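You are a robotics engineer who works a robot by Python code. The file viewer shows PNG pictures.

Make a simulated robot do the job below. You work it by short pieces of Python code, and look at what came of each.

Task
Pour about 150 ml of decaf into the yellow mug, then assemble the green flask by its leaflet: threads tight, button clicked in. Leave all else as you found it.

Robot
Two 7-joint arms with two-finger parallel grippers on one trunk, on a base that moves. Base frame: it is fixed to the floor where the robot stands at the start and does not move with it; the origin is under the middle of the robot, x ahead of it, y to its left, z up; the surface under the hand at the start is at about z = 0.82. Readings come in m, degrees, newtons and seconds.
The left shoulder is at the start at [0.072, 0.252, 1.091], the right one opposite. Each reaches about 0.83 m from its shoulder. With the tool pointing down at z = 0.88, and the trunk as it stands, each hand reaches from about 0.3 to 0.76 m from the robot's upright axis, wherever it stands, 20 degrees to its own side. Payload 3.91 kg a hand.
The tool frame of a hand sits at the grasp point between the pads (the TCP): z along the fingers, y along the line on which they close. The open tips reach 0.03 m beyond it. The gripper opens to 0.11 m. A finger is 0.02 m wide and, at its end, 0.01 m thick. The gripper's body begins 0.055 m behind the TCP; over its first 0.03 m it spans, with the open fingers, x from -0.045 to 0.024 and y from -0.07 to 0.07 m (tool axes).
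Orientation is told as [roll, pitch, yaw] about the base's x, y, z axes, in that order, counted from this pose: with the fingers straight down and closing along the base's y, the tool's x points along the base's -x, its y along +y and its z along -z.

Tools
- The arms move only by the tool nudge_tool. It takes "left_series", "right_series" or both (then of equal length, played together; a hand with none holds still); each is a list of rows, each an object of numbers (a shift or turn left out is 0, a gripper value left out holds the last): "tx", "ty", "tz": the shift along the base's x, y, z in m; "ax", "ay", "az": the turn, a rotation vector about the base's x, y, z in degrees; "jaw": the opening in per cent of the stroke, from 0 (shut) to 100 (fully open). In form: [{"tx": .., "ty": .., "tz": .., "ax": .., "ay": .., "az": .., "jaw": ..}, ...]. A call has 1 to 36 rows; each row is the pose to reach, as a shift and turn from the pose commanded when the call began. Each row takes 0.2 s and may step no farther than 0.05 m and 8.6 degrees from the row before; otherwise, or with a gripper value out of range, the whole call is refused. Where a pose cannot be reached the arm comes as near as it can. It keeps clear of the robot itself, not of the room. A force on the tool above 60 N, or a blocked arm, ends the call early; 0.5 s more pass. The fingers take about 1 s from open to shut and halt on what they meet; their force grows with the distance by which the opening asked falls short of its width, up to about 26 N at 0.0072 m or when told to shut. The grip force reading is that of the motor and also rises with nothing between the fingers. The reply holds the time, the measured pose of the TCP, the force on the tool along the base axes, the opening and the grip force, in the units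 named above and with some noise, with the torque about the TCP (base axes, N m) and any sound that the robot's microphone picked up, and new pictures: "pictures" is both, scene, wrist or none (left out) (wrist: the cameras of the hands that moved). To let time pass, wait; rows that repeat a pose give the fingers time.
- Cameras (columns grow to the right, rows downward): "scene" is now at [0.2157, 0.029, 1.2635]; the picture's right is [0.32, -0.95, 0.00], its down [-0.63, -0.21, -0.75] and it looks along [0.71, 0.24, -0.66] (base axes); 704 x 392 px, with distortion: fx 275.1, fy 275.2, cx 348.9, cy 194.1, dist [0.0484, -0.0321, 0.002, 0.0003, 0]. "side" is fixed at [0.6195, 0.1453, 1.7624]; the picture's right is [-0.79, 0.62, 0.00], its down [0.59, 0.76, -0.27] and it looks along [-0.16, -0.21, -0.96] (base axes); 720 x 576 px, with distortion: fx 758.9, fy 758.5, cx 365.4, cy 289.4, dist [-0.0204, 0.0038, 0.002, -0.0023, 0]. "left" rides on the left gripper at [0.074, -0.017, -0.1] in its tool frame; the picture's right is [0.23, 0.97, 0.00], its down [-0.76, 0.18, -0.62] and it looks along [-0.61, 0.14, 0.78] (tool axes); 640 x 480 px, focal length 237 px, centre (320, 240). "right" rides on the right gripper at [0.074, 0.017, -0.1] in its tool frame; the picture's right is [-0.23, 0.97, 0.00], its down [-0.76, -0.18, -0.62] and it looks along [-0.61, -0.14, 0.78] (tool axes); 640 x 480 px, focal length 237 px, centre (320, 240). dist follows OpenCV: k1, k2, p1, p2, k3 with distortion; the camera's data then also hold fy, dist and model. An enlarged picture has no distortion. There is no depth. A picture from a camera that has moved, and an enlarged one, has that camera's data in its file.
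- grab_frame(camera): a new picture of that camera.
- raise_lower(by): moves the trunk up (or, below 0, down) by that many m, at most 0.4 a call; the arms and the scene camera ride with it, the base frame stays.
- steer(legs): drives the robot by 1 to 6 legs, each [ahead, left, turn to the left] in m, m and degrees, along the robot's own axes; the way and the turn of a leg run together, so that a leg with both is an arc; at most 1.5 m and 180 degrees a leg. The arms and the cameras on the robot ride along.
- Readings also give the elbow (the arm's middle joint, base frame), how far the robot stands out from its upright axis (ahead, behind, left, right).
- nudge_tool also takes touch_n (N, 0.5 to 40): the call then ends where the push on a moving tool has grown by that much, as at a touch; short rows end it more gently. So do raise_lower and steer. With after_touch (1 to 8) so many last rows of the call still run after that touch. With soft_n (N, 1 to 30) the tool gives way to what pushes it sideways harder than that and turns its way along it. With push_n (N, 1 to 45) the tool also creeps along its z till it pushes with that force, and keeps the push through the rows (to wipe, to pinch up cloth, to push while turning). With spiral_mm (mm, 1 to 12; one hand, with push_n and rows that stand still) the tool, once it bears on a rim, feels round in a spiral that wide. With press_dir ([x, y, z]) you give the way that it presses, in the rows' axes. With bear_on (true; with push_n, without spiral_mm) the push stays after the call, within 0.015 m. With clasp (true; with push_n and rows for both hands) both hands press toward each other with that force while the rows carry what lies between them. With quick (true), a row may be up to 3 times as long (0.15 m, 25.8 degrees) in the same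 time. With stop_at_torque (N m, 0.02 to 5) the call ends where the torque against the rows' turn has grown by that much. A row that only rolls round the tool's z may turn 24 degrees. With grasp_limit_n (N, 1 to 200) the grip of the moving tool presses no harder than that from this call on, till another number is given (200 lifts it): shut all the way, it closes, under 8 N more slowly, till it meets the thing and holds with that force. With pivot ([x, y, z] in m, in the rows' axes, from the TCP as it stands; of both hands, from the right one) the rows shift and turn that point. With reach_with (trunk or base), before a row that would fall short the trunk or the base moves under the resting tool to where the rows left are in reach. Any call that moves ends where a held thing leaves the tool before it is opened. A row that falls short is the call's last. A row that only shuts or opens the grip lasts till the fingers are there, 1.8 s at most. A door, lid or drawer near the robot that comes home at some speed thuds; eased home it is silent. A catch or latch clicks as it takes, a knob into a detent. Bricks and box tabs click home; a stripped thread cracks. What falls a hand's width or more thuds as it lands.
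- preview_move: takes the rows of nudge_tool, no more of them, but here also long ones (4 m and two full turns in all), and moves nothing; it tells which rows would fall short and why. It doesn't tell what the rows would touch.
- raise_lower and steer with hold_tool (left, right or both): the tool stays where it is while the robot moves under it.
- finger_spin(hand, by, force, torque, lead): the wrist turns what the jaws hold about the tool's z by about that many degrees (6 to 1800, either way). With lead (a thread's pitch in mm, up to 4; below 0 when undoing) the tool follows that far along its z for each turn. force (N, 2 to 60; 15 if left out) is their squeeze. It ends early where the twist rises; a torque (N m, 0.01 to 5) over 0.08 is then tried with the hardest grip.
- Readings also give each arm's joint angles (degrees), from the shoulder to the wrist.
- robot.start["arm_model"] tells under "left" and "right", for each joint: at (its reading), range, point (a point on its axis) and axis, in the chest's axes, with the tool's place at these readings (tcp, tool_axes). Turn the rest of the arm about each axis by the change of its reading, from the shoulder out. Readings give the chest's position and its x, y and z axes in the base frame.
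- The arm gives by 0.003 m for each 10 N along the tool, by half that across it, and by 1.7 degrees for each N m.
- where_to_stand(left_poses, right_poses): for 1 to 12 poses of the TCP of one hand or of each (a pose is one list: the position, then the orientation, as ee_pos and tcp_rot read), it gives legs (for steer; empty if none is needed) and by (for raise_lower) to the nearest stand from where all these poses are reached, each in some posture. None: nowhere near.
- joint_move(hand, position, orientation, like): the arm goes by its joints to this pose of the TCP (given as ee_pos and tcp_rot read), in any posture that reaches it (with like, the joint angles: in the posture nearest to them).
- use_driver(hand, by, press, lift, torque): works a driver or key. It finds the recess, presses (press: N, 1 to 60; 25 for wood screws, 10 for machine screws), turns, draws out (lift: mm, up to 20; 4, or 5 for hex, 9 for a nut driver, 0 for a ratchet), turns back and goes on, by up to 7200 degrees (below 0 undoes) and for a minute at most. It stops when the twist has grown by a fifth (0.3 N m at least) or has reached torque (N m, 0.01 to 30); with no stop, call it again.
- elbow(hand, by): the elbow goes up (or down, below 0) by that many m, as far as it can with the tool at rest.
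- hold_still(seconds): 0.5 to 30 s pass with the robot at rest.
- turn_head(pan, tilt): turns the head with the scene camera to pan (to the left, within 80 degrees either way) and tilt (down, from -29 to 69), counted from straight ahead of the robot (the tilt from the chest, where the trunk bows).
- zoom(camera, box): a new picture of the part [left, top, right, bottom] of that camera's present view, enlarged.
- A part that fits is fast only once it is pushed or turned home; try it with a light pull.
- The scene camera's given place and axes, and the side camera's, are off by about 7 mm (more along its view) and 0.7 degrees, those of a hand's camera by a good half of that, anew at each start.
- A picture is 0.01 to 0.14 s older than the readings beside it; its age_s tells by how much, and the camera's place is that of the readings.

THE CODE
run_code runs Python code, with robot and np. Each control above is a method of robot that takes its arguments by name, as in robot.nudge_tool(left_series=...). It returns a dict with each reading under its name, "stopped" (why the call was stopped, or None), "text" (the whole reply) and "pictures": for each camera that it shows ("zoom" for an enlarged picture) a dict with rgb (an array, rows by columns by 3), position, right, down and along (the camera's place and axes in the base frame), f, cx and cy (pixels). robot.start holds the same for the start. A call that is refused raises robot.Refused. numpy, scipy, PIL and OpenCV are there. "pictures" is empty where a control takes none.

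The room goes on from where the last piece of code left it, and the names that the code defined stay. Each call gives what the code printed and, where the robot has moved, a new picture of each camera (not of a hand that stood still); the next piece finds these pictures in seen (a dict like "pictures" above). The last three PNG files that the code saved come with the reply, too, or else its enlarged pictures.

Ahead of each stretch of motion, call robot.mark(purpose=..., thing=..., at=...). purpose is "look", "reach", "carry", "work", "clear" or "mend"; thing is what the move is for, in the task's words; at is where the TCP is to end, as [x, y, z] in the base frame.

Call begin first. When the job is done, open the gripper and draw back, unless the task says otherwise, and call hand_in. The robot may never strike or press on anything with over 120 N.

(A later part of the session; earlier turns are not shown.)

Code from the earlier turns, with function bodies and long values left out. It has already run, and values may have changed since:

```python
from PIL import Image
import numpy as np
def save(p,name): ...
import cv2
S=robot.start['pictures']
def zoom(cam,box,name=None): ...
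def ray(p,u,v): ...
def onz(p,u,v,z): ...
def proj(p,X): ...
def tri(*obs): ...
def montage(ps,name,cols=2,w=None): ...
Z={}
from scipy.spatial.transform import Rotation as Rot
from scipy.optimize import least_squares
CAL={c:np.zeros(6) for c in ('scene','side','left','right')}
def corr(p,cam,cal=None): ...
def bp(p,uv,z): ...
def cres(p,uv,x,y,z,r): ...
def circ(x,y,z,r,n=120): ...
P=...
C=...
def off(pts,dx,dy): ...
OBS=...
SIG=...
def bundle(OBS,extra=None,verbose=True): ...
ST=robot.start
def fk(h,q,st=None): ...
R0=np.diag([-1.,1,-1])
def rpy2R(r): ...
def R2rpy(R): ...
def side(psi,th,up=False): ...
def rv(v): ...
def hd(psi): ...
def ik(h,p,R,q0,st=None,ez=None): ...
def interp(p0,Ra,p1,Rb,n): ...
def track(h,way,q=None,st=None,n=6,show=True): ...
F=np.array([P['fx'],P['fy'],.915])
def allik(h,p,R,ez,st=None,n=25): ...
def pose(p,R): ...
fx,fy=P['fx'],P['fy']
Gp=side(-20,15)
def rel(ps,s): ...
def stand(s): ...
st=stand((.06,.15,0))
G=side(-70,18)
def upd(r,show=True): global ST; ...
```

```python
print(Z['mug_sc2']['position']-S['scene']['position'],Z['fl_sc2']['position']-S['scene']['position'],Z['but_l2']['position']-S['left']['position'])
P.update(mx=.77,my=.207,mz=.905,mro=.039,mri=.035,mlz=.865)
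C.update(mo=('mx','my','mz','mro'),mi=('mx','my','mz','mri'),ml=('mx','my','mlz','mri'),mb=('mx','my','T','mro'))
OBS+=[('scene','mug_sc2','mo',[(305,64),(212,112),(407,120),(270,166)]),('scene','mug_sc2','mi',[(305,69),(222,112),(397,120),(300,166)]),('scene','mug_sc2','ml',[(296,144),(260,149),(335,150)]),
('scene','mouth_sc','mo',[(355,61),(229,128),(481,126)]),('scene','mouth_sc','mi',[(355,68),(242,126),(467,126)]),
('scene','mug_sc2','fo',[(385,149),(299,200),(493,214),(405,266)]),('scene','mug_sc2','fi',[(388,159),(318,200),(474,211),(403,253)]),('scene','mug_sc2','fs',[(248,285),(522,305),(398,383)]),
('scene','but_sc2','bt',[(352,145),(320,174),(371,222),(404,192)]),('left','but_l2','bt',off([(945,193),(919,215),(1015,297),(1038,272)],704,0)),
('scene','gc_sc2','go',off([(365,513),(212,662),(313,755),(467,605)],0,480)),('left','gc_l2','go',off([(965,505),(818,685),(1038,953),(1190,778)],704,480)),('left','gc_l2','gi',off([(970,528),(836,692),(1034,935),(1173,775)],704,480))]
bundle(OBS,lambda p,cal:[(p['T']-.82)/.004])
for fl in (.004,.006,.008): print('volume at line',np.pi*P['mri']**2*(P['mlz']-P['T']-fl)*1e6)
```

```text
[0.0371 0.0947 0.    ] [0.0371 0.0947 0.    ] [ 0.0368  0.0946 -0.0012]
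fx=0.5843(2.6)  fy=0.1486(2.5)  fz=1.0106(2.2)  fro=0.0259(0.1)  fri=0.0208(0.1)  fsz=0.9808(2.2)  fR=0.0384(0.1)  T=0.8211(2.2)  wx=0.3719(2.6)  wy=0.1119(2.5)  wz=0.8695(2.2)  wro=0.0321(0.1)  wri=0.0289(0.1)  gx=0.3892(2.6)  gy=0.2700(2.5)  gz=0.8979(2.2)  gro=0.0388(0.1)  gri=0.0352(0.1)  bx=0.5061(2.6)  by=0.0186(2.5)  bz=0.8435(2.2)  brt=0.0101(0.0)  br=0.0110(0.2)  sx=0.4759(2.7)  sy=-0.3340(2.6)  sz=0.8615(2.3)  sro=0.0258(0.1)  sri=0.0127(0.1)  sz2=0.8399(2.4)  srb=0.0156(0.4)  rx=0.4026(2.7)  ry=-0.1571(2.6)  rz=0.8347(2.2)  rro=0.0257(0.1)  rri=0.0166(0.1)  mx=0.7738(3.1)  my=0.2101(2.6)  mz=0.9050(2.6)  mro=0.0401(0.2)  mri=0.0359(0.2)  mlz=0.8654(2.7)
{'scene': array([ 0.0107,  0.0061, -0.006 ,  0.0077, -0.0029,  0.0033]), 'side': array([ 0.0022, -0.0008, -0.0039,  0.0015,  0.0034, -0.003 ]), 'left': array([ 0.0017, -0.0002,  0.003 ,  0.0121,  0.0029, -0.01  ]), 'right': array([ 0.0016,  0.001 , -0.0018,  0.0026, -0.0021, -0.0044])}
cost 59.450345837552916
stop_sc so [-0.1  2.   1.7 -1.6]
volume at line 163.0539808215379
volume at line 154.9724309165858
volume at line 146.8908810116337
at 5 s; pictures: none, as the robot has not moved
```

```python
def hand_sph(h,w):
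    s=[]; sg=-1 if h=='left' else 1
    for y in (-1,1):
        for z in np.arange(-.05,.026,.012): s.append((0,y*(w/2+.008),z,.009,0))
        s.append((0,y*(w/2+.008),-.06,.014,1))
    for x in (-.014,.014):
        for y in np.linspace(-.06,.06,9):
            for z in (-.065,-.08,-.095): s.append((x,y,z,.011,1))
    for y in (-.012,.012):
        for z in (-.065,-.08,-.095): s.append((-.036,y,z,.011,1))
    s+=[(.083,sg*.019,-.11,.026,2),(.095,sg*.02,-.135,.012,2),(0,0,-.125,.045,3),(0,0,-.19,.064,3)]
    return np.array(s)
OB=dict(flask=[P['fx'],P['fy'],.0385,.985],neck=[P['fx'],P['fy'],.026,1.011],mug=[P['mx'],P['my'],.041,.905],handle=[P['mx']-.055,P['my'],.02,.9],wcup=[P['wx'],P['wy'],.032,.87],gcup=[P['gx'],P['gy'],.039,.898],
  button=[P['bx'],P['by'],.011,.844],ring=[P['rx'],P['ry'],.026,.835],stopper=[P['sx'],P['sy'],.026,.862])
NAMES=['finger','body','cam','wrist','forearm']
def arm_sph(h,q,w,st=None):
    p,R,pts=fk(h,q,st); s=hand_sph(h,w); X=s[:,:3]@R.T+p; d=pts[3]-pts[5]; L=np.linalg.norm(d); d/=L
    fa=[(.06,.05),(.13,.078),(.19,.075),(.25,.068),(L,.06)]
    return np.r_[X,[pts[5]+d*a for a,_ in fa]],np.r_[s[:,3],[b for _,b in fa]],np.r_[s[:,4],[4]*5].astype(int)
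def clear(h,q,w,st=None,other=None):
    X,r,k=arm_sph(h,q,w,st); D={}
    for n,(x,y,R,zt) in OB.items():
        a=np.hypot(X[:,0]-x,X[:,1]-y)-R; b=X[:,2]-zt
        D[n]=np.where((a>0)&(b>0),np.hypot(a,b),np.maximum(a,b))-r
    e=np.stack([.225-X[:,0],X[:,1]-np.where(X[:,0]>.76,.46,.35),X[:,2]-.821],1); D['table']=np.where(e.max(1)>0,np.linalg.norm(np.maximum(e,0),axis=1),e.max(1))-r
    xf=.6155+.085*X[:,1]; e=np.stack([((xf-X[:,0])+(X[:,2]-.821)*.45)*.91,X[:,1]-.005,X[:,2]-1.11],1); D['leaflet']=np.where(e.max(1)>0,np.linalg.norm(np.maximum(e,0),axis=1),e.max(1))-r
    if other is not None:
        Y,r2,k2=arm_sph('left' if h=='right' else 'right',other[0],other[1],st)
        D['otherarm']=(np.linalg.norm(X[:,None]-Y[None],axis=2)-r2[None]).min(1)-r
    return {n:(float(v.min()),NAMES[k[v.argmin()]]) for n,v in D.items()}
def worst(cs,lim=.035):
    return {n:(round(min(c[n] for c in cs)[0],3),min(c[n] for c in cs)[1]) for n in cs[0] if min(c[n] for c in cs)[0]<lim}
def track(h,way,q=None,st=None,n=6,w=.11,other=None,ez=None):
    st=st or ST; q=np.array(st[h+'_joint angles'] if q is None else q,float); p,R,_=fk(h,q,st)
    for p1,R1 in way:
        cs=[]; em=0
        for pp,RR in interp(p,R,p1,R1,n): q,e=ik(h,pp,RR,q,st,ez); em=max(e,em); cs.append(clear(h,q,w,st,other))
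        p,R=np.array(p1),R1; pts=fk(h,q,st)[2]
        print(np.round(p,3),np.round(q),'err %.1f'%em,'elb',np.round(pts[3],2),worst(cs))
    return q
TH=16; PS=-60; G=side(PS,TH); AHEAD=.008
Fc=np.array([P['fx'],P['fy'],.915]); Tg=Fc-AHEAD*G[:,2]
Mg=np.array([P['mx'],P['my'],0]); PP=-28
def pourpose(al,psi=PP,back=.008,dz=0):
    a=np.radians(al); d=hd(psi-90); u=np.sin(a)*d+[0,0,np.cos(a)]; n=np.cos(a)*d-[0,0,np.sin(a)]
    zl=max(.840+.19*np.cos(a)+.0125*np.sin(a), np.interp(al,[45,60,80,95],[.97,.95,.936,.93]))+dz
    lip=Mg-back*d+[0,0,zl]; Gc=lip-(P['fz']-.915)*u-.026*n
    R=rv(hd(psi)*al)@side(psi,TH); return Gc-AHEAD*R[:,2],R
pre=Tg-.10*G[:,2]+[0,0,.03]
q0=np.array(ST['left_joint angles'])
for ez in (1.03,):
  for q in allik('left',pre,G,ez,n=25):
    qs=[q0+(q-q0)*t for t in np.linspace(0,1,21)]; ps=np.array([fk('left',x)[0] for x in qs])
    print('\nPOSTURE',np.round(q),worst([clear('left',x,.11,other=(ST['right_joint angles'],.11)) for x in qs]),ps.min(0),ps.max(0),'len',np.linalg.norm(np.diff(ps,axis=0),axis=1).sum())
    track('left',[(Tg,G),pourpose(0,back=.07,dz=.02),pourpose(45),pourpose(70),pourpose(90)],q=q)
```

```text
POSTURE [ 92.  67. -70. 127. -95.  18. 172.] {} [0.4344 0.2386 0.9687] [0.5395 0.4615 1.0636] len 0.39534007729853626
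[0.58  0.155 0.917] [  71.   41.  -49.  114. -114.   33.  172.] err 0.0 elb [0.3  0.55 0.9 ] {'flask': (0.012, 'body'), 'neck': (0.024, 'body'), 'gcup': (0.025, 'cam'), 'table': (0.021, 'cam')}
[0.812 0.298 0.957] [  84.   27.  -35.   74. -126.   36.  172.] err 0.0 elb [0.37 0.48 0.93] {'flask': (-0.03, 'finger'), 'neck': (-0.017, 'finger'), 'mug': (0.016, 'finger'), 'handle': (0.015, 'finger'), 'table': (0.027, 'cam')}
[0.81  0.295 0.935] [  81.   27.  -42.   78. -159.   29.  161.] err 0.0 elb [0.36 0.48 0.91] {'mug': (-0.006, 'finger'), 'handle': (0.029, 'body')}
[0.816 0.306 0.935] [  73.   17.  -24.   77. -164.   27.  122.] err 0.0 elb [0.35 0.43 0.87] {'mug': (0.004, 'finger'), 'handle': (0.03, 'body'), 'gcup': (0.032, 'forearm'), 'table': (0.02, 'forearm')}
[0.815 0.303 0.958] [  70.   11.  -15.   78. -164.   24.   93.] err 0.0 elb [0.34 0.4  0.86] {'gcup': (0.012, 'forearm'), 'table': (0.0, 'forearm')}

POSTURE [-66. 112.  85. 127.  85.  -9.  -4.] {} [0.3866 0.1772 0.9748] [0.541  0.3489 1.1301] len 0.46651179342012294
[0.58  0.155 0.917] [-66. 132.  76. 114.  -5.  -8.  85.] err 0.0 elb [0.35 0.58 1.06] {'flask': (0.012, 'body'), 'neck': (0.024, 'body'), 'gcup': (0.025, 'cam'), 'table': (0.021, 'cam')}
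[0.812 0.298 0.957] [-58. 142.  71.  74.   6.  -6.  92.] err 0.0 elb [0.39 0.53 1.09] {'flask': (-0.03, 'finger'), 'neck': (-0.017, 'finger'), 'mug': (0.016, 'finger'), 'handle': (0.015, 'finger'), 'table': (0.027, 'cam')}
[0.81  0.295 0.935] [-57. 145.  65.  78. -15. -26.  74.] err 0.0 elb [0.4  0.51 1.09] {'mug': (-0.006, 'finger'), 'handle': (0.029, 'body')}
[0.816 0.306 0.935] [-57. 147.  60.  77. -25. -34.  62.] err 0.0 elb [0.4  0.51 1.09] {'mug': (0.004, 'finger'), 'handle': (0.03, 'body')}
[0.815 0.303 0.958] [-56. 147.  60.  78. -29. -39.  45.] err 0.0 elb [0.4  0.51 1.09] {}

POSTURE [ 133.   66. -118.  127.  164.    0.  -79.] {} [0.384  0.2385 0.9746] [0.5816 0.4194 1.2154] len 0.6299919523769473
[0.58  0.155 0.917] [ 117.   48. -108.  114.  161.    8.  -79.] err 0.0 elb [0.35 0.57 1.07] {'flask': (0.012, 'body'), 'neck': (0.024, 'body'), 'gcup': (0.025, 'cam'), 'table': (0.021, 'cam')}
[0.812 0.298 0.957] [ 126.   37. -114.   74.  164.    7.  -62.] err 0.0 elb [0.39 0.52 1.1 ] {'flask': (-0.03, 'finger'), 'neck': (-0.017, 'finger'), 'mug': (0.016, 'finger'), 'handle': (0.015, 'finger'), 'table': (0.027, 'cam')}
[0.81  0.295 0.935] [ 133.   29. -134.   78.  158.   30.  -84.] err 0.0 elb [0.41 0.49 1.13] {'mug': (-0.006, 'finger'), 'handle': (0.029, 'body')}
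[0.816 0.306 0.935] [ 134.   25. -143.   77.  155.   40.  -97.] err 0.0 elb [0.42 0.47 1.14] {'mug': (0.004, 'finger'), 'handle': (0.03, 'body')}
[0.815 0.303 0.958] [ 137.   22. -147.   78.  155.   47. -112.] err 0.0 elb [0.42 0.46 1.15] {}

POSTURE [ 94.  67. -72. 127.  85. -17.  -7.] {} [0.4135 0.2385 0.9748] [0.5631 0.3784 1.1553] len 0.43490295453286265
[0.58  0.155 0.917] [ 87.  47. -70. 114.  61. -19.   6.] err 0.0 elb [0.32 0.57 0.96] {'flask': (0.012, 'body'), 'neck': (0.024, 'body'), 'gcup': (0.025, 'cam'), 'table': (0.021, 'cam')}
[0.812 0.298 0.957] [ 97.  36. -64.  74.  59. -22.  10.] err 0.0 elb [0.38 0.52 0.99] {'flask': (-0.03, 'finger'), 'neck': (-0.017, 'finger'), 'mug': (0.016, 'finger'), 'handle': (0.015, 'finger'), 'table': (0.027, 'cam')}
[0.81  0.295 0.935] [ 90.  34. -60.  78.  13. -26.   5.] err 0.0 elb [0.37 0.51 0.96] {'mug': (-0.006, 'finger'), 'handle': (0.029, 'body')}
[0.816 0.306 0.935] [ 88.  33. -60.  77.  -6. -24.  -2.] err 0.0 elb [0.37 0.51 0.95] {'mug': (0.004, 'finger'), 'handle': (0.03, 'body')}
[0.815 0.303 0.958] [ 89.  33. -62.  78. -19. -25.  -9.] err 0.0 elb [0.37 0.51 0.95] {}

POSTURE [  57.  -22.   25.  127.   48. -115.  -47.] {'gcup': (-0.057, 'forearm'), 'table': (-0.089, 'forearm')} [0.4344 0.2383 0.9342] [0.5829 0.6767 1.2853] len 1.1578628857350943
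[0.58  0.155 0.917] [ 50. -23.  11. 114.  42. -94. -54.] err 0.0 elb [0.24 0.22 0.81] {'flask': (0.012, 'body'), 'neck': (0.024, 'body'), 'gcup': (-0.074, 'forearm'), 'table': (-0.071, 'forearm')}
[0.812 0.298 0.957] [ 80. -11.  23.  74.  27. -63. -49.] err 0.0 elb [0.38 0.3  0.9 ] {'flask': (-0.03, 'finger'), 'neck': (-0.017, 'finger'), 'mug': (0.016, 'finger'), 'handle': (0.015, 'finger'), 'gcup': (-0.086, 'forearm'), 'table': (-0.063, 'forearm')}
[0.81  0.295 0.935] [ 71.  -6.   8.  78.  23. -45. -77.] err 0.0 elb [0.35 0.32 0.86] {'mug': (-0.006, 'finger'), 'handle': (0.029, 'body'), 'gcup': (-0.067, 'forearm'), 'table': (-0.024, 'forearm')}
[0.816 0.306 0.935] [ 69.   1.  -1.  77.  24. -33. -91.] err 0.0 elb [0.34 0.35 0.85] {'mug': (0.004, 'finger'), 'handle': (0.03, 'body'), 'gcup': (-0.049, 'forearm'), 'table': (-0.032, 'forearm')}
[0.815 0.303 0.958] [  69.    5.   -8.   78.   21.  -26. -100.] err 0.0 elb [0.34 0.37 0.85] {'gcup': (-0.024, 'forearm'), 'table': (-0.031, 'forearm')}
at 5 s; pictures: none, as the robot has not moved
```

```python
q,e=ik('left',pre,G,np.array([105,65,-85,127,70,-12,8.]),ez=1.06); print(np.round(q),e)
qs=[q0+(q-q0)*t for t in np.linspace(0,1,21)]; w_=worst([clear('left',x,.11,other=(ST['right_joint angles'],.11)) for x in qs]); print(w_)
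assert not w_
robot.mark(purpose='reach',thing='green flask',at=[float(v) for v in Tg])
r=upd(robot.joint_move(hand='left',position=[float(v) for v in pre],orientation=[float(v) for v in R2rpy(G)],like=[float(v) for v in q]))
print(pre,R2rpy(G))
```

```text
[109.  68. -89. 127.  85. -11.  -5.] 0.007500902631227068
{}
t: 10.4
left_ee_pos: [0.5326, 0.2397, 0.9755]
left_tcp_rot: [-0.6, -73.7, -59.3]
left_contact_force: [-0.1, 0.2, 0.7]
left_moment: [-0.02, 0.0, -0.01]
left_gripper_width: 0.11
left_finger_force: 0.1
left_joint angles: [105.1, 67.8, -84.7, 126.7, 84.9, -12.5, -4.8]
left_elbow: [0.256, 0.6425, 1.0534]
right_ee_pos: [0.4977, -0.0287, 1.0438]
right_tcp_rot: [-0.1, -0.1, 0.0]
right_contact_force: [-0.2, -0.5, -0.3]
right_moment: [0.0, -0.02, -0.04]
right_gripper_width: 0.11
right_finger_force: 0.0
right_joint angles: [130.1, 32.1, -76.9, 106.3, -76.7, 105.0, -103.1]
right_elbow: [0.4015, -0.3086, 1.1454]
trunk travel left (down, up): [-0.355, 0.159]
robot x, y, heading: [0.0345, 0.0963, -0.1]
stands out: [0.568, 0.305, 0.616, 0.471]
chest position: [0.0927, 0.0941, 1.1001]
chest axes: [[0.8623, 0.0, -0.5064], [0.0, 1.0, 0.0], [0.5064, 0.0, 0.8623]]
head pan, tilt: [18.7, 41.4]
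stops so far: 1
[0.5324 0.2385 0.9748] [  0. -74. -60.]
at 10 s; pictures: scene, left, side
```

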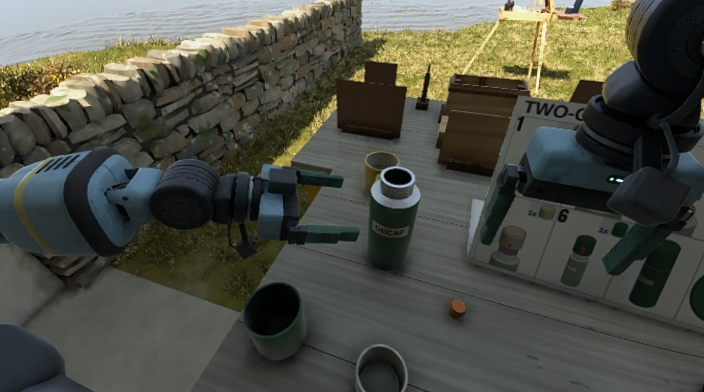

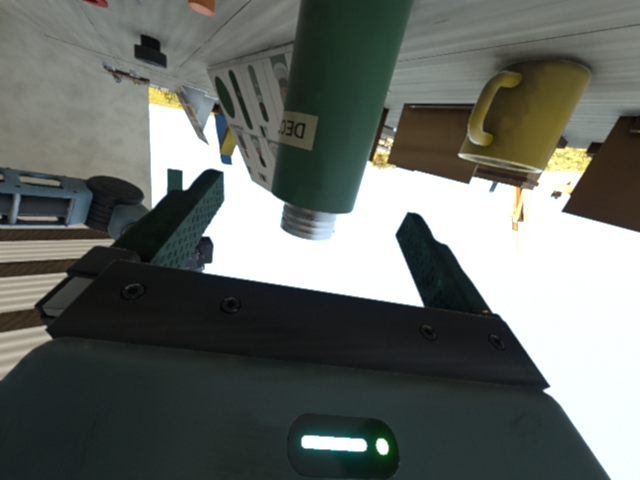

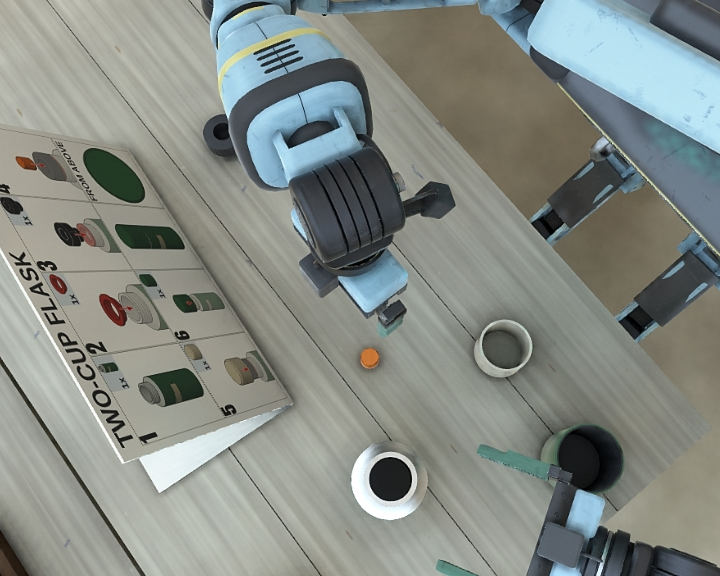

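```python
def overlay(p,cam,cs,col=(255,0,255)):
    im=p['rgb'].copy(); q=corr(p,cam)
    for c in cs:
        v=[P[k] for k in C[c]] if isinstance(c,str) else c
        for u,w in proj(q,circ(*v,n=60)):
            if 0<=u<im.shape[1] and 0<=w<im.shape[0]: cv2.circle(im,(int(round(u)),int(round(w))),1,col,-1)
    return im
Z['fl_l3']=zoom('left',[255,165,375,255]); Z['mug_l3']=zoom('left',[435,45,615,180]); Z['stop_l3']=zoom('left',[110,0,217,80])
montage([overlay(Z['fl_l3'],'left',['fo','fs']),overlay(Z['mug_l3'],'left',['mo','mb']),overlay(Z['stop_l3'],'left',['so','sl','sb','bt'])],'a.png')
Z['lh_sc3']=zoom('scene',[190,150,410,275],'b.png'); Z['lh_sd3']=zoom('side',[420,400,640,576],'c.png')
```

```text
at 10 s; pictures: a.png, b.png, c.png
```

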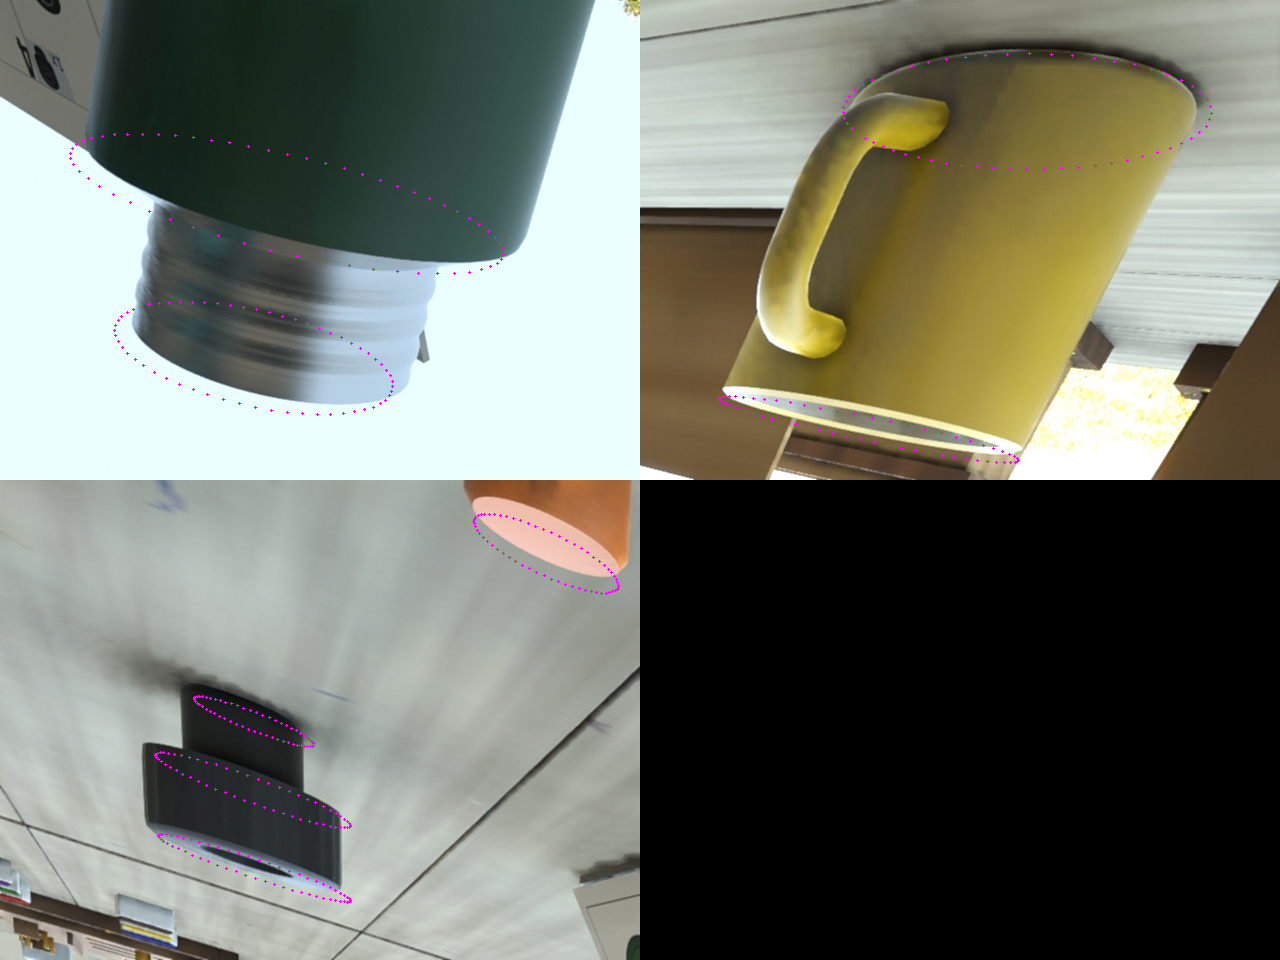

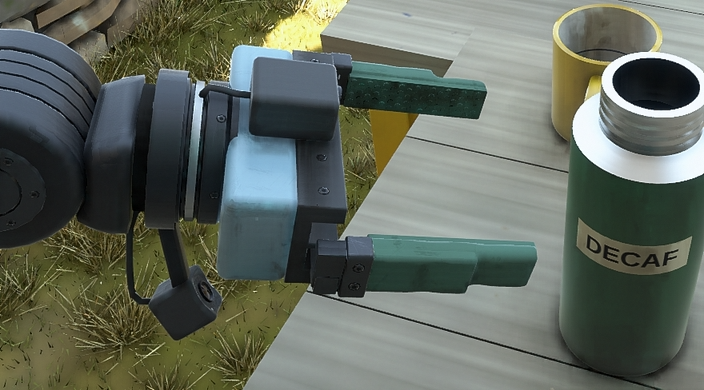

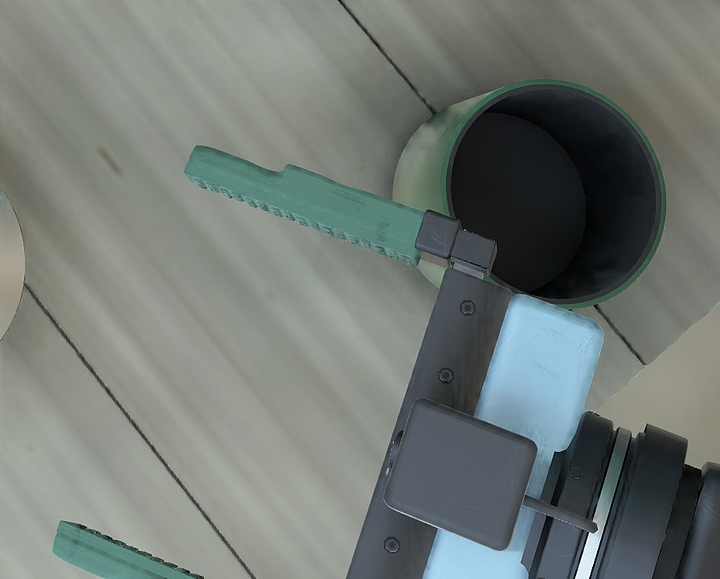

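```python
def cres(p,uv,x,y,z,r):
    uv=np.asarray(uv,float); E=proj(p,circ(x,y,z,r,n=360)); D=np.roll(E,-1,0)-E; M=E+D/2
    i=((uv[:,None]-M[None])**2).sum(2).argmin(1); n=np.stack([D[i,1],-D[i,0]],1); n/=np.linalg.norm(n,axis=1)[:,None]
    return ((uv-M[i])*n).sum(1)
NU={}
def vkey(p): return tuple(np.round(p['position'],4))
def corr(p,cam,cal=None,nu=None):
    c=(cal or CAL)[cam]+(NU if nu is None else nu).get(vkey(p),0); q=dict(p)
    A=np.stack([p['right'],p['down'],p['along']],1); U,_,Vt=np.linalg.svd(A); A=U@Vt
    q['position']=np.array(p['position'])+A@c[:3]; B=A@Rot.from_rotvec(c[3:]).as_matrix()
    q['right'],q['down'],q['along']=B.T; return q
def bundle(OBS,extra=None,verbose=True,show=None):
    keys=list(P); cams=list(CAL); views=sorted({vkey(Z[o[1]]) for o in OBS if o[0]!='side'})
    x0=np.r_[[P[k] for k in keys],np.concatenate([CAL[c] for c in cams]),np.concatenate([NU.get(v,np.zeros(6)) for v in views])]; n=len(keys)
    def un(x): return dict(zip(keys,x)),{c:x[n+6*i:n+6*i+6] for i,c in enumerate(cams)},{v:x[n+24+6*i:n+30+6*i] for i,v in enumerate(views)}
    def one(o,p,cal,nu):
        cam,pic,c,pts=o; return cres(corr(Z[pic],cam,cal,nu),pts,*[p[k] for k in C[c]])/max(1,np.sqrt(len(pts)/6))
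    def pri(x):
        p,cal,nu=un(x); R=[cal[c]/SIG[c] for c in cams]+[nu[v]/([.0005]*3+[.001]*3) for v in views]+[(x[:n]-x0[:n])/.2,[(p['T']-.82)/.004]]
        if extra: R.append(np.array(extra(p,cal)))
        return np.concatenate(R)
    def f(x):
        u=un(x); return np.concatenate([one(o,*u) for o in OBS]+[pri(x)])
    def J(x):
        rows=[]; u=un(x); h=2e-5
        for o in OBS:
            b=one(o,*u); j=np.zeros((len(b),len(x))); ci=n+6*cams.index(o[0])
            for i in [keys.index(k) for k in C[o[2]]]+list(range(ci,ci+6)):
                y=x.copy(); y[i]+=h; j[:,i]=(one(o,*un(y))-b)/h
            if o[0]!='side': vi=n+24+6*views.index(vkey(Z[o[1]])); j[:,vi:vi+6]=j[:,ci:ci+6]
            rows.append(j)
        b=pri(x); rows.append(np.stack([(pri(x+h*np.eye(len(x))[i])-b)/h for i in range(len(x))],1)); return np.concatenate(rows)
    s=least_squares(f,x0,jac=J,x_scale=1e-3,max_nfev=12); p,cal,nu=un(s.x); P.update(p); CAL.update(cal); NU.update(nu)
    sd=np.sqrt(np.diag(np.linalg.inv(s.jac.T@s.jac)))
    if verbose:
        print('  '.join(f'{k}={P[k]:.4f}({sd[i]*1e3:.1f})' for i,k in enumerate(keys) if show is None or k in show)); print(CAL); print('cost',s.cost)
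        for o in OBS:
            e=cres(corr(Z[o[1]],o[0]),o[3],*[P[k] for k in C[o[2]]])
            if np.sqrt((e**2).mean())>1.5: print(o[1],o[2],np.round(e[:6],1))
OBS+=[('left','fl_l3','fo',[(133,324),(345,404),(409,378)]),('left','fl_l3','fs',[(450,262),(152,199)]),
('left','mug_l3','mo',off([(723,389),(1023,450),(880,407)],640,0)),
('left','stop_l3','bt',off([(473,505),(490,497),(603,576),(621,566)],0,480)),('left','stop_l3','so',off([(148,826),(342,888)],0,480))]
bundle(OBS)
```

```text
fx=0.5856(1.2)  fy=0.1488(1.6)  fz=1.0101(1.3)  fro=0.0258(0.1)  fri=0.0207(0.1)  fsz=0.9804(1.3)  fR=0.0383(0.2)  T=0.8217(1.6)  wx=0.3739(1.1)  wy=0.1130(1.6)  wz=0.8691(1.4)  wro=0.0319(0.2)  wri=0.0288(0.2)  gx=0.3920(1.1)  gy=0.2704(1.7)  gz=0.8974(1.4)  gro=0.0388(0.2)  gri=0.0352(0.2)  bx=0.5073(1.1)  by=0.0193(1.7)  bz=0.8437(1.5)  brt=0.0101(0.1)  br=0.0111(0.2)  sx=0.4758(1.3)  sy=-0.3315(2.7)  sz=0.8624(1.6)  sro=0.0257(0.1)  sri=0.0126(0.1)  sz2=0.8409(1.7)  srb=0.0152(0.5)  rx=0.4035(1.1)  ry=-0.1552(2.1)  rz=0.8353(1.5)  rro=0.0256(0.1)  rri=0.0166(0.1)  mx=0.7736(2.1)  my=0.2089(1.8)  mz=0.9056(1.4)  mro=0.0400(0.3)  mri=0.0357(0.2)  mlz=0.8664(1.6)
{'scene': array([ 0.0094,  0.0054, -0.0031,  0.0077,  0.0009,  0.005 ]), 'side': array([ 0.0023,  0.0013, -0.0009,  0.002 ,  0.0032,  0.0016]), 'left': array([ 0.0007, -0.001 ,  0.0039,  0.0011,  0.0007, -0.0028]), 'right': array([ 0.0033,  0.0012, -0.0006,  0.002 , -0.0052, -0.002 ])}
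cost 52.52443425934639
stop_sc so [ 0.1 -2.  -1.6  1.6]
fl_l3 fs [-1.6  2. ]
at 10 s; pictures: none, as the robot has not moved
```

```python
CMD={'left':(pre.copy(),G.copy()),'right':(np.array(ST['right_ee_pos']),rpy2R(ST['right_tcp_rot']))}
def meas(h): return np.array(ST[h+'_ee_pos']),rpy2R(ST[h+'_tcp_rot'])
from scipy.ndimage import gaussian_filter1d
def path(h,way,v=.035,w=7.5,n=None,smooth=0.06,start=None):
    p,R=start or CMD[h]; D=[(p,R)]
    for p1,R1 in way:
        p1=np.array(p1,float); L=max(np.linalg.norm(p1-p)/v,Rot.from_matrix(R1@R.T).magnitude()*57.3/w,1e-3)
        D+=interp(p,R,p1,R1,max(2,int(L*12))); p,R=p1,R1
    X=np.array([d[0] for d in D]); Q=Rot.from_matrix([d[1] for d in D]).as_quat()
    for i in range(1,len(Q)):
        if Q[i]@Q[i-1]<0: Q[i]*=-1
    A=np.c_[X,Q]
    if len(way)>1 and smooth:
        m=len(A); B=np.r_[2*A[0]-A[:0:-1],A,2*A[-1]-A[-2::-1]]; A=gaussian_filter1d(B,min(smooth*m,9),axis=0)[m-1:2*m-1]
    Rs=Rot.from_quat(A[:,3:]); ds=np.maximum(np.linalg.norm(np.diff(A[:,:3],axis=0),axis=1)/v,(Rs[1:]*Rs[:-1].inv()).magnitude()*57.3/w)+1e-9
    s=np.r_[0,np.cumsum(ds)]; n=n or int(np.ceil(s[-1]+1.8))
    wt=np.array([min(1,(k+1)/2.7,(n-k)/2.7) for k in range(n)]); t=np.cumsum(wt)/wt.sum()*s[-1]
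    O=np.stack([np.interp(t,s,A[:,j]) for j in range(7)],1)
    return [(o[:3],Rot.from_quat(o[3:]).as_matrix()) for o in O]
def rows(h,ps,jaw=None):
    p0,Ra=CMD[h]; out=[]
    for i,(p,R) in enumerate(ps):
        d=np.array(p)-p0; a=Rot.from_matrix(R@Ra.T).as_rotvec(degrees=True)
        row={k:round(float(x),5) for k,x in zip(('tx','ty','tz','ax','ay','az'),np.r_[d,a])}
        if jaw:
            for k,val in jaw.items():
                if k%len(ps)==i: row['jaw']=float(val)
        out.append(row)
    return out
def brief(r,hs=('left','right')):
    for l in r['text'].split('\n'):
        k=l.split(':')[0]
        if k.startswith(('trunk','robot x','stands','chest axes','head')): continue
        if k.startswith(('left_','right_')) and not k.startswith(tuple(hs)): continue
        print(l)
def go(left=None,right=None,lj=None,rj=None,show=True,**kw):
    a={}
    if left: a['left_series']=rows('left',left,lj)
    if right: a['right_series']=rows('right',right,rj)
    r=upd(robot.nudge_tool(**a,**kw),False)
    for h,ps in (('left',left),('right',right)):
        if ps: CMD[h]=meas(h) if (r['stopped'] or 'push_n' in kw or 'soft_n' in kw) else (np.array(ps[-1][0],float),ps[-1][1])
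    if show: brief(r,[h for h,ps in (('left',left),('right',right)) if ps] if show is True else show)
    return r
def prev(h,ps): return robot.preview_move(**{h+'_series':rows(h,ps)})['text']
Fc=np.array([P['fx'],P['fy'],.915]); Tg=Fc-AHEAD*G[:,2]; Mg=np.array([P['mx'],P['my'],0])
ps=path('left',[(Tg,G)],v=.025); print(len(ps),prev('left',ps))
r=go(left=ps+[ps[-1]],lj={-1:0})
```

```text
7 every row is in reach
t: 13.3
left_ee_pos: [0.5814, 0.1563, 0.9163]
left_tcp_rot: [-0.4, -74.0, -59.5]
left_contact_force: [2.0, 1.0, 0.9]
left_moment: [-0.04, -0.01, 0.06]
left_gripper_width: 0.0777
left_finger_force: 26.2
left_joint angles: [92.2, 48.2, -77.1, 113.7, 57.1, -16.1, 13.2]
left_elbow: [0.3277, 0.578, 0.9807]
left joints allow a turn about the tool's z of: [340.0, -220.0]
chest position: [0.0929, 0.0942, 1.1001]
stops so far: 1
at 13 s; pictures: scene, left, side
```

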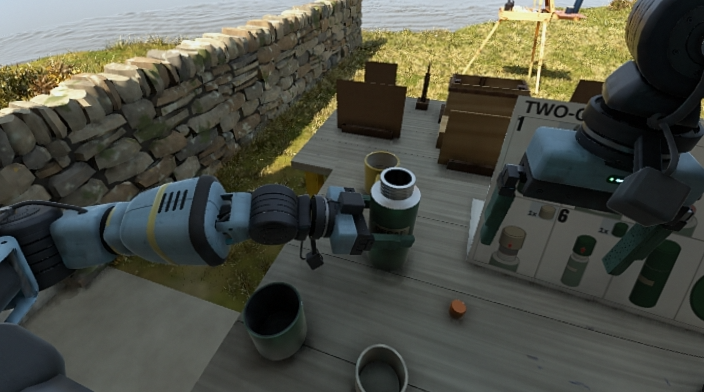

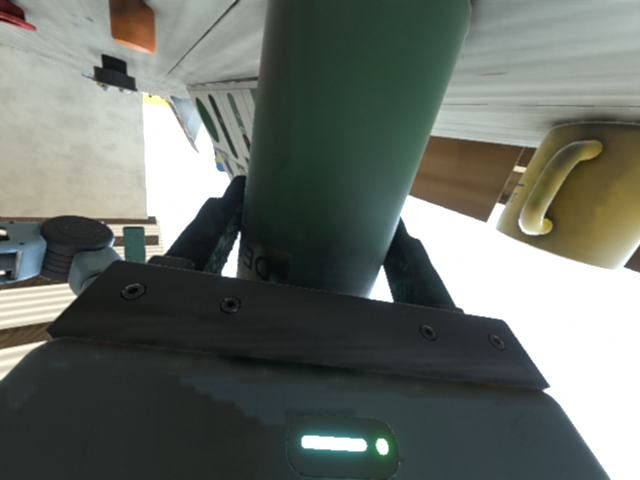

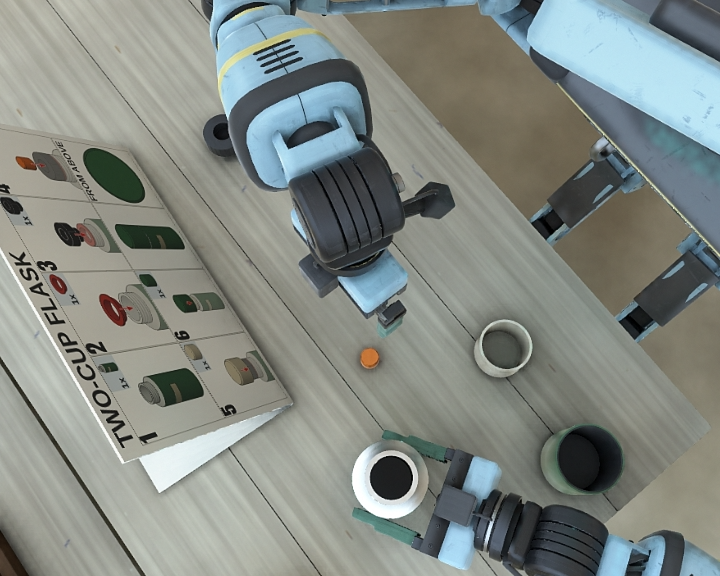

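```python
Z['parts_l4']=zoom('left',[0,0,170,127],'c.png')
def pourpose(al,psi=PP,back=.008,dz=0):
    a=np.radians(al); d=hd(psi-90); u=np.sin(a)*d+[0,0,np.cos(a)]; n=np.cos(a)*d-[0,0,np.sin(a)]
    zl=max(.842+.19*np.cos(a)+.0125*np.sin(a), np.interp(al,[45,60,70,80,95],[.985,.956,.943,.936,.93]))+dz
    lip=Mg-back*d+[0,0,zl]; Gc=lip-(1.010-.915)*u-.026*n
    R=rv(hd(psi)*al)@side(psi,TH); return Gc-AHEAD*R[:,2],R
UF=G.T@np.array([0,0,1.])
def flask_clear(p,R):
    u=R@UF; c=p+AHEAD*R[:,2]; a=np.cross(u,[1,0,0]); a/=np.linalg.norm(a); b=np.cross(u,a); t=np.linspace(0,6.28,36)
    X=np.concatenate([c+u*h+r_*(np.outer(np.cos(t),a)+np.outer(np.sin(t),b)) for h,r_ in [(h,.0385) for h in np.linspace(-.094,.065,25)]+[(.095,.026)]])
    s=hand_sph('left',.077); Y=s[:,:3]@R.T+p; X=np.r_[X,Y]; rr=np.r_[np.zeros(len(X)-len(Y)),s[:,3]]; o=[]
    for n in ('mug','handle'):
        x,y,Rr,zt=OB[n]; a_=np.hypot(X[:,0]-x,X[:,1]-y)-Rr; b_=X[:,2]-zt; o.append((np.where((a_>0)&(b_>0),np.hypot(a_,b_),np.maximum(a_,b_))-rr).min())
    return np.r_[o,(X[:,2]-rr).min()-.821]
for al,bk in [(30,.03),(40,.015),(45,.012),(50,.008),(60,.008),(70,.008),(80,.008),(90,.008)]: print(al,flask_clear(*pourpose(al,back=bk)))
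end=pourpose(30,back=.03)
ps=path('left',[(Tg+[0,0.005,.04],G),([.66,.30,.965],side(-42,TH)),([.77,.335,.96],rv(hd(-32)*10)@side(-32,TH)),end],v=.022,w=3.5)
cl=np.array([flask_clear(*p) for p in ps]); print(len(ps),cl[:,:2].min(0),cl[:,2].round(3),prev('left',ps))
assert cl[:,:2].min()>.012
robot.mark(purpose='carry',thing='green flask',at=[float(v) for v in end[0]])
r=go(left=ps+[ps[-1]]*6)
zoom('scene',[260,80,460,230],'a.png')
```

```text
30 [0.0142 0.0462 0.0219]
40 [0.0095 0.0337 0.0218]
45 [0.0123 0.0316 0.0218]
50 [0.015  0.0306 0.0233]
60 [0.0147 0.04   0.0297]
70 [0.0119 0.0497 0.0458]
80 [0.0123 0.049  0.0552]
90 [0.0146 0.0457 0.066 ]
22 [0.0142 0.0296] [0.008 0.023 0.038 0.042 0.043 0.044 0.045 0.046 0.047 0.047 0.045 0.043
 0.042 0.04  0.037 0.034 0.031 0.028 0.026 0.024 0.022 0.022] every row is in reach
t: 19.4
left_ee_pos: [0.8134, 0.2998, 0.9456]
left_tcp_rot: [64.3, -56.6, -87.9]
left_contact_force: [1.0, 0.1, -6.8]
left_mean force: [0.0, -0.05, -6.28]
left_moment: [-0.05, 0.07, 0.02]
left_gripper_width: 0.0777
left_finger_force: 26.6
left_joint angles: [95.1, 35.7, -65.0, 76.8, 26.7, -23.9, 12.0]
left_elbow: [0.3719, 0.5199, 0.9801]
left joints allow a turn about the tool's z of: [300.0, -250.0]
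chest position: [0.0932, 0.0943, 1.1005]
stops so far: 1
at 19 s; pictures: scene, left, side, c.png, a.png
```

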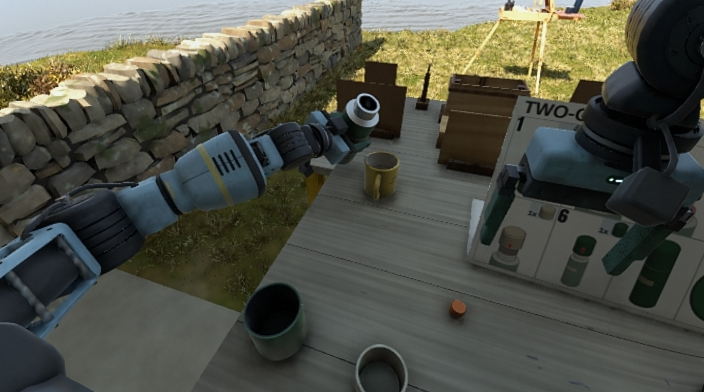

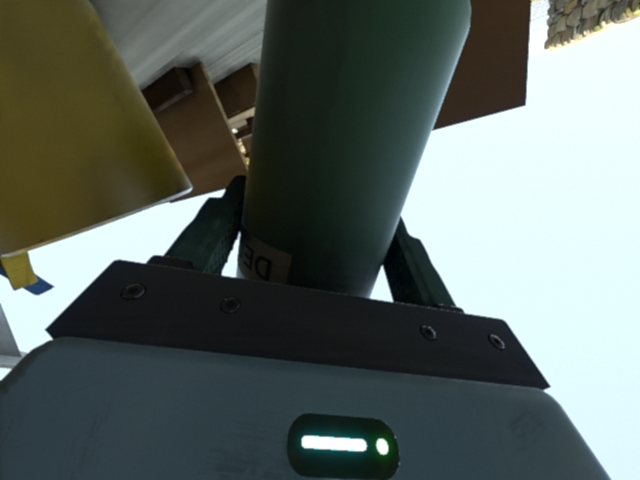

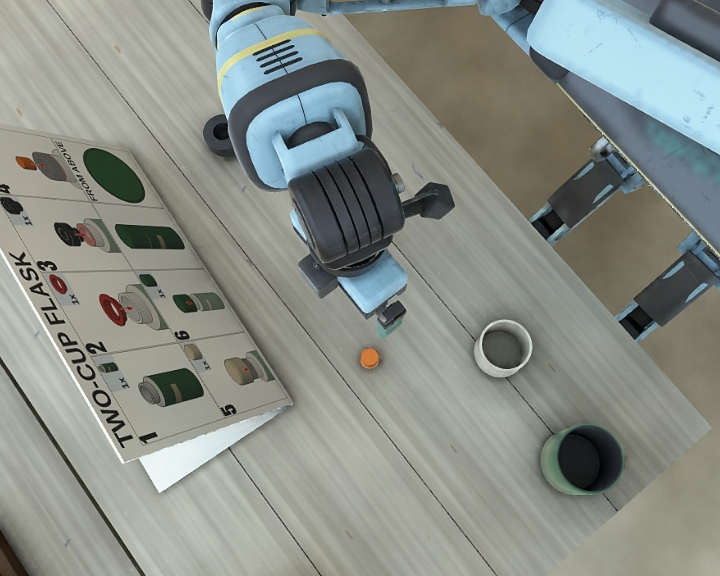

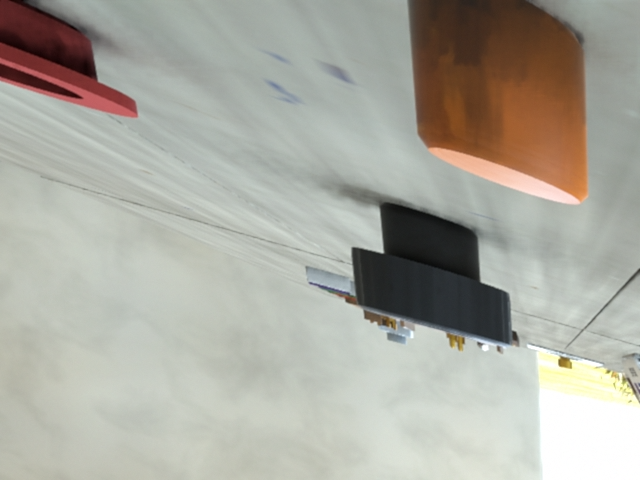

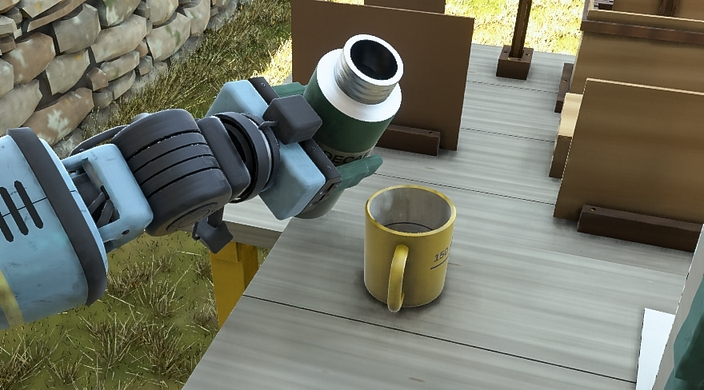

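```python
def pourview(name=None):
    z=zoom('scene',[325,105,435,203]); im=overlay(z,'scene',[]); q=corr(z,'scene'); p,R=meas('left'); u=R@UF; c=p+AHEAD*R[:,2]+.095*u
    a=np.cross(u,[1,0,0]); a/=np.linalg.norm(a); b=np.cross(u,a); t=np.linspace(0,6.28,16)
    for x,y in proj(q,c+.026*(np.outer(np.cos(t),a)+np.outer(np.sin(t),b))): cv2.circle(im,(int(x),int(y)),1,(255,0,255),-1)
    if name: Image.fromarray(im).save(name)
    return im
Z['mug_empty']=zoom('scene',[322,140,440,205],'b.png')
ps=path('left',[pourpose(40,back=.018),pourpose(48,back=.010)],w=2.5,v=.01)
robot.mark(purpose='work',thing='pour decaf into the yellow mug',at=[float(v) for v in pourpose(75)[0]])
r=go(left=ps+[ps[-1]]*12); AL=48
pourview('a.png')
```

```text
t: 23.9
left_ee_pos: [0.8116, 0.2971, 0.9357]
left_tcp_rot: [75.9, -40.0, -96.5]
left_contact_force: [0.9, -0.3, -6.6]
left_mean force: [0.05, 0.08, -6.27]
left_moment: [-0.04, 0.07, 0.02]
left_gripper_width: 0.0777
left_finger_force: 26.5
left_joint angles: [92.9, 34.8, -65.2, 77.9, 8.8, -25.6, 10.0]
left_elbow: [0.3735, 0.5143, 0.9699]
left joints allow a turn about the tool's z of: [280.0, -230.0]
chest position: [0.0932, 0.0943, 1.1004]
stops so far: 1
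at 24 s; pictures: scene, left, side, b.png, a.png
```

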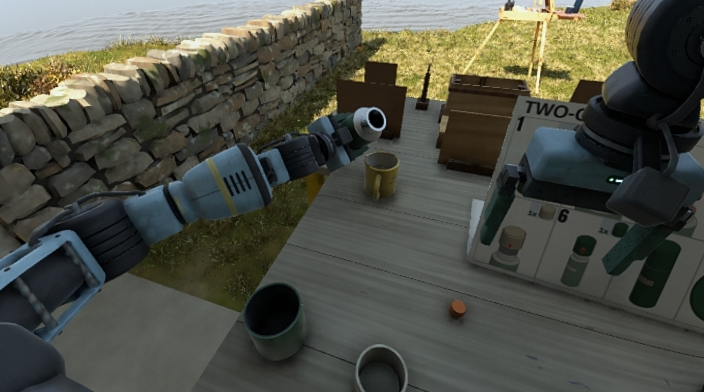

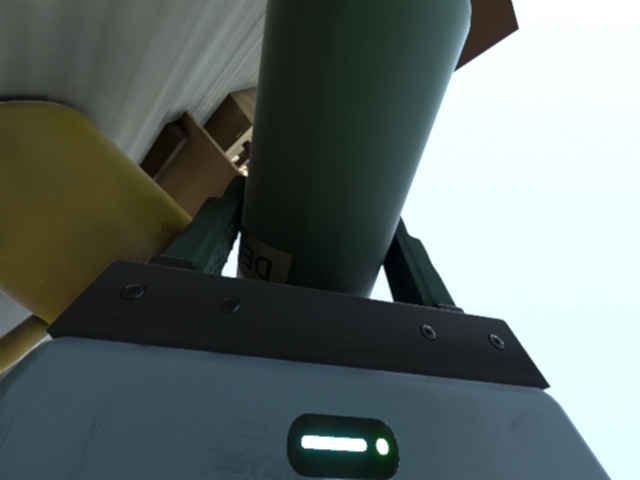

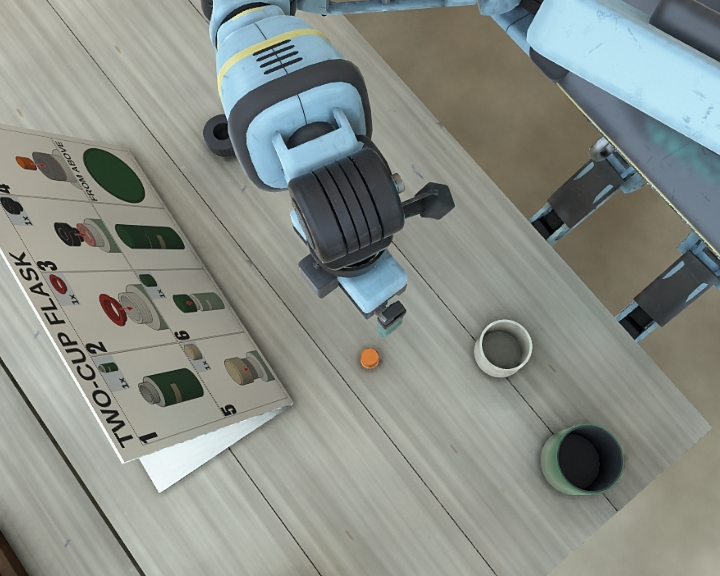

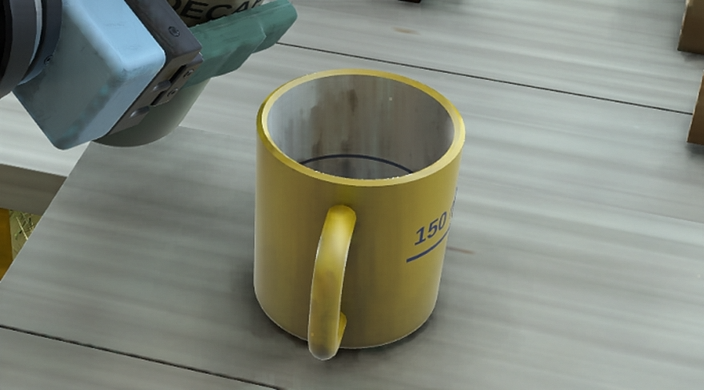

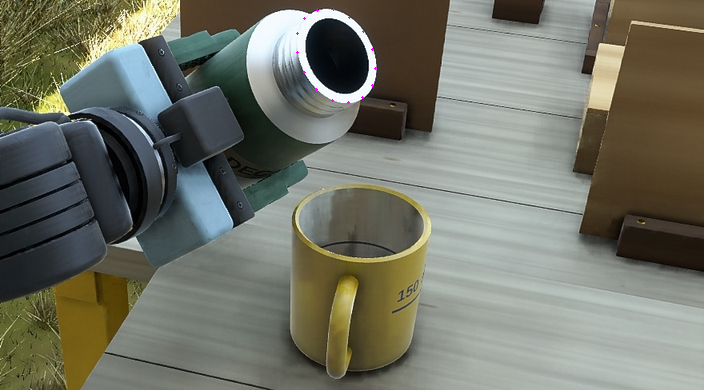

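```python
W0=6.275; LOG=[]
def tilt(to,step=1.2,hold=4):
    global AL
    n=max(1,int(np.ceil(abs(to-AL)/step))); ps=[pourpose(a) for a in np.linspace(AL,to,n+1)[1:]]
    r=go(left=ps+[ps[-1]]*hold,show=False); AL=to
    f=r.get('left_mean force',r['left_contact_force']); ml=(W0+f[2])/9.81e-3; LOG.append((r['t'],to,ml))
    print(r['t'],to,f,'poured ~%.0f ml'%ml,r['stopped'],[l for l in r['text'].split('\n') if 'sound' in l or 'hear' in l]); return ml
tilt(59,step=1.6,hold=3)
a=pourview('a.png'); z=zoom('scene',[345,115,415,185]); Image.fromarray((255*(z['rgb']/255.)**.55).astype('uint8')).save('b.png')
```

```text
26.0 59 [-0.42, -0.31, -5.94] poured ~34 ml None []
at 26 s; pictures: scene, left, side, a.png, b.png
```

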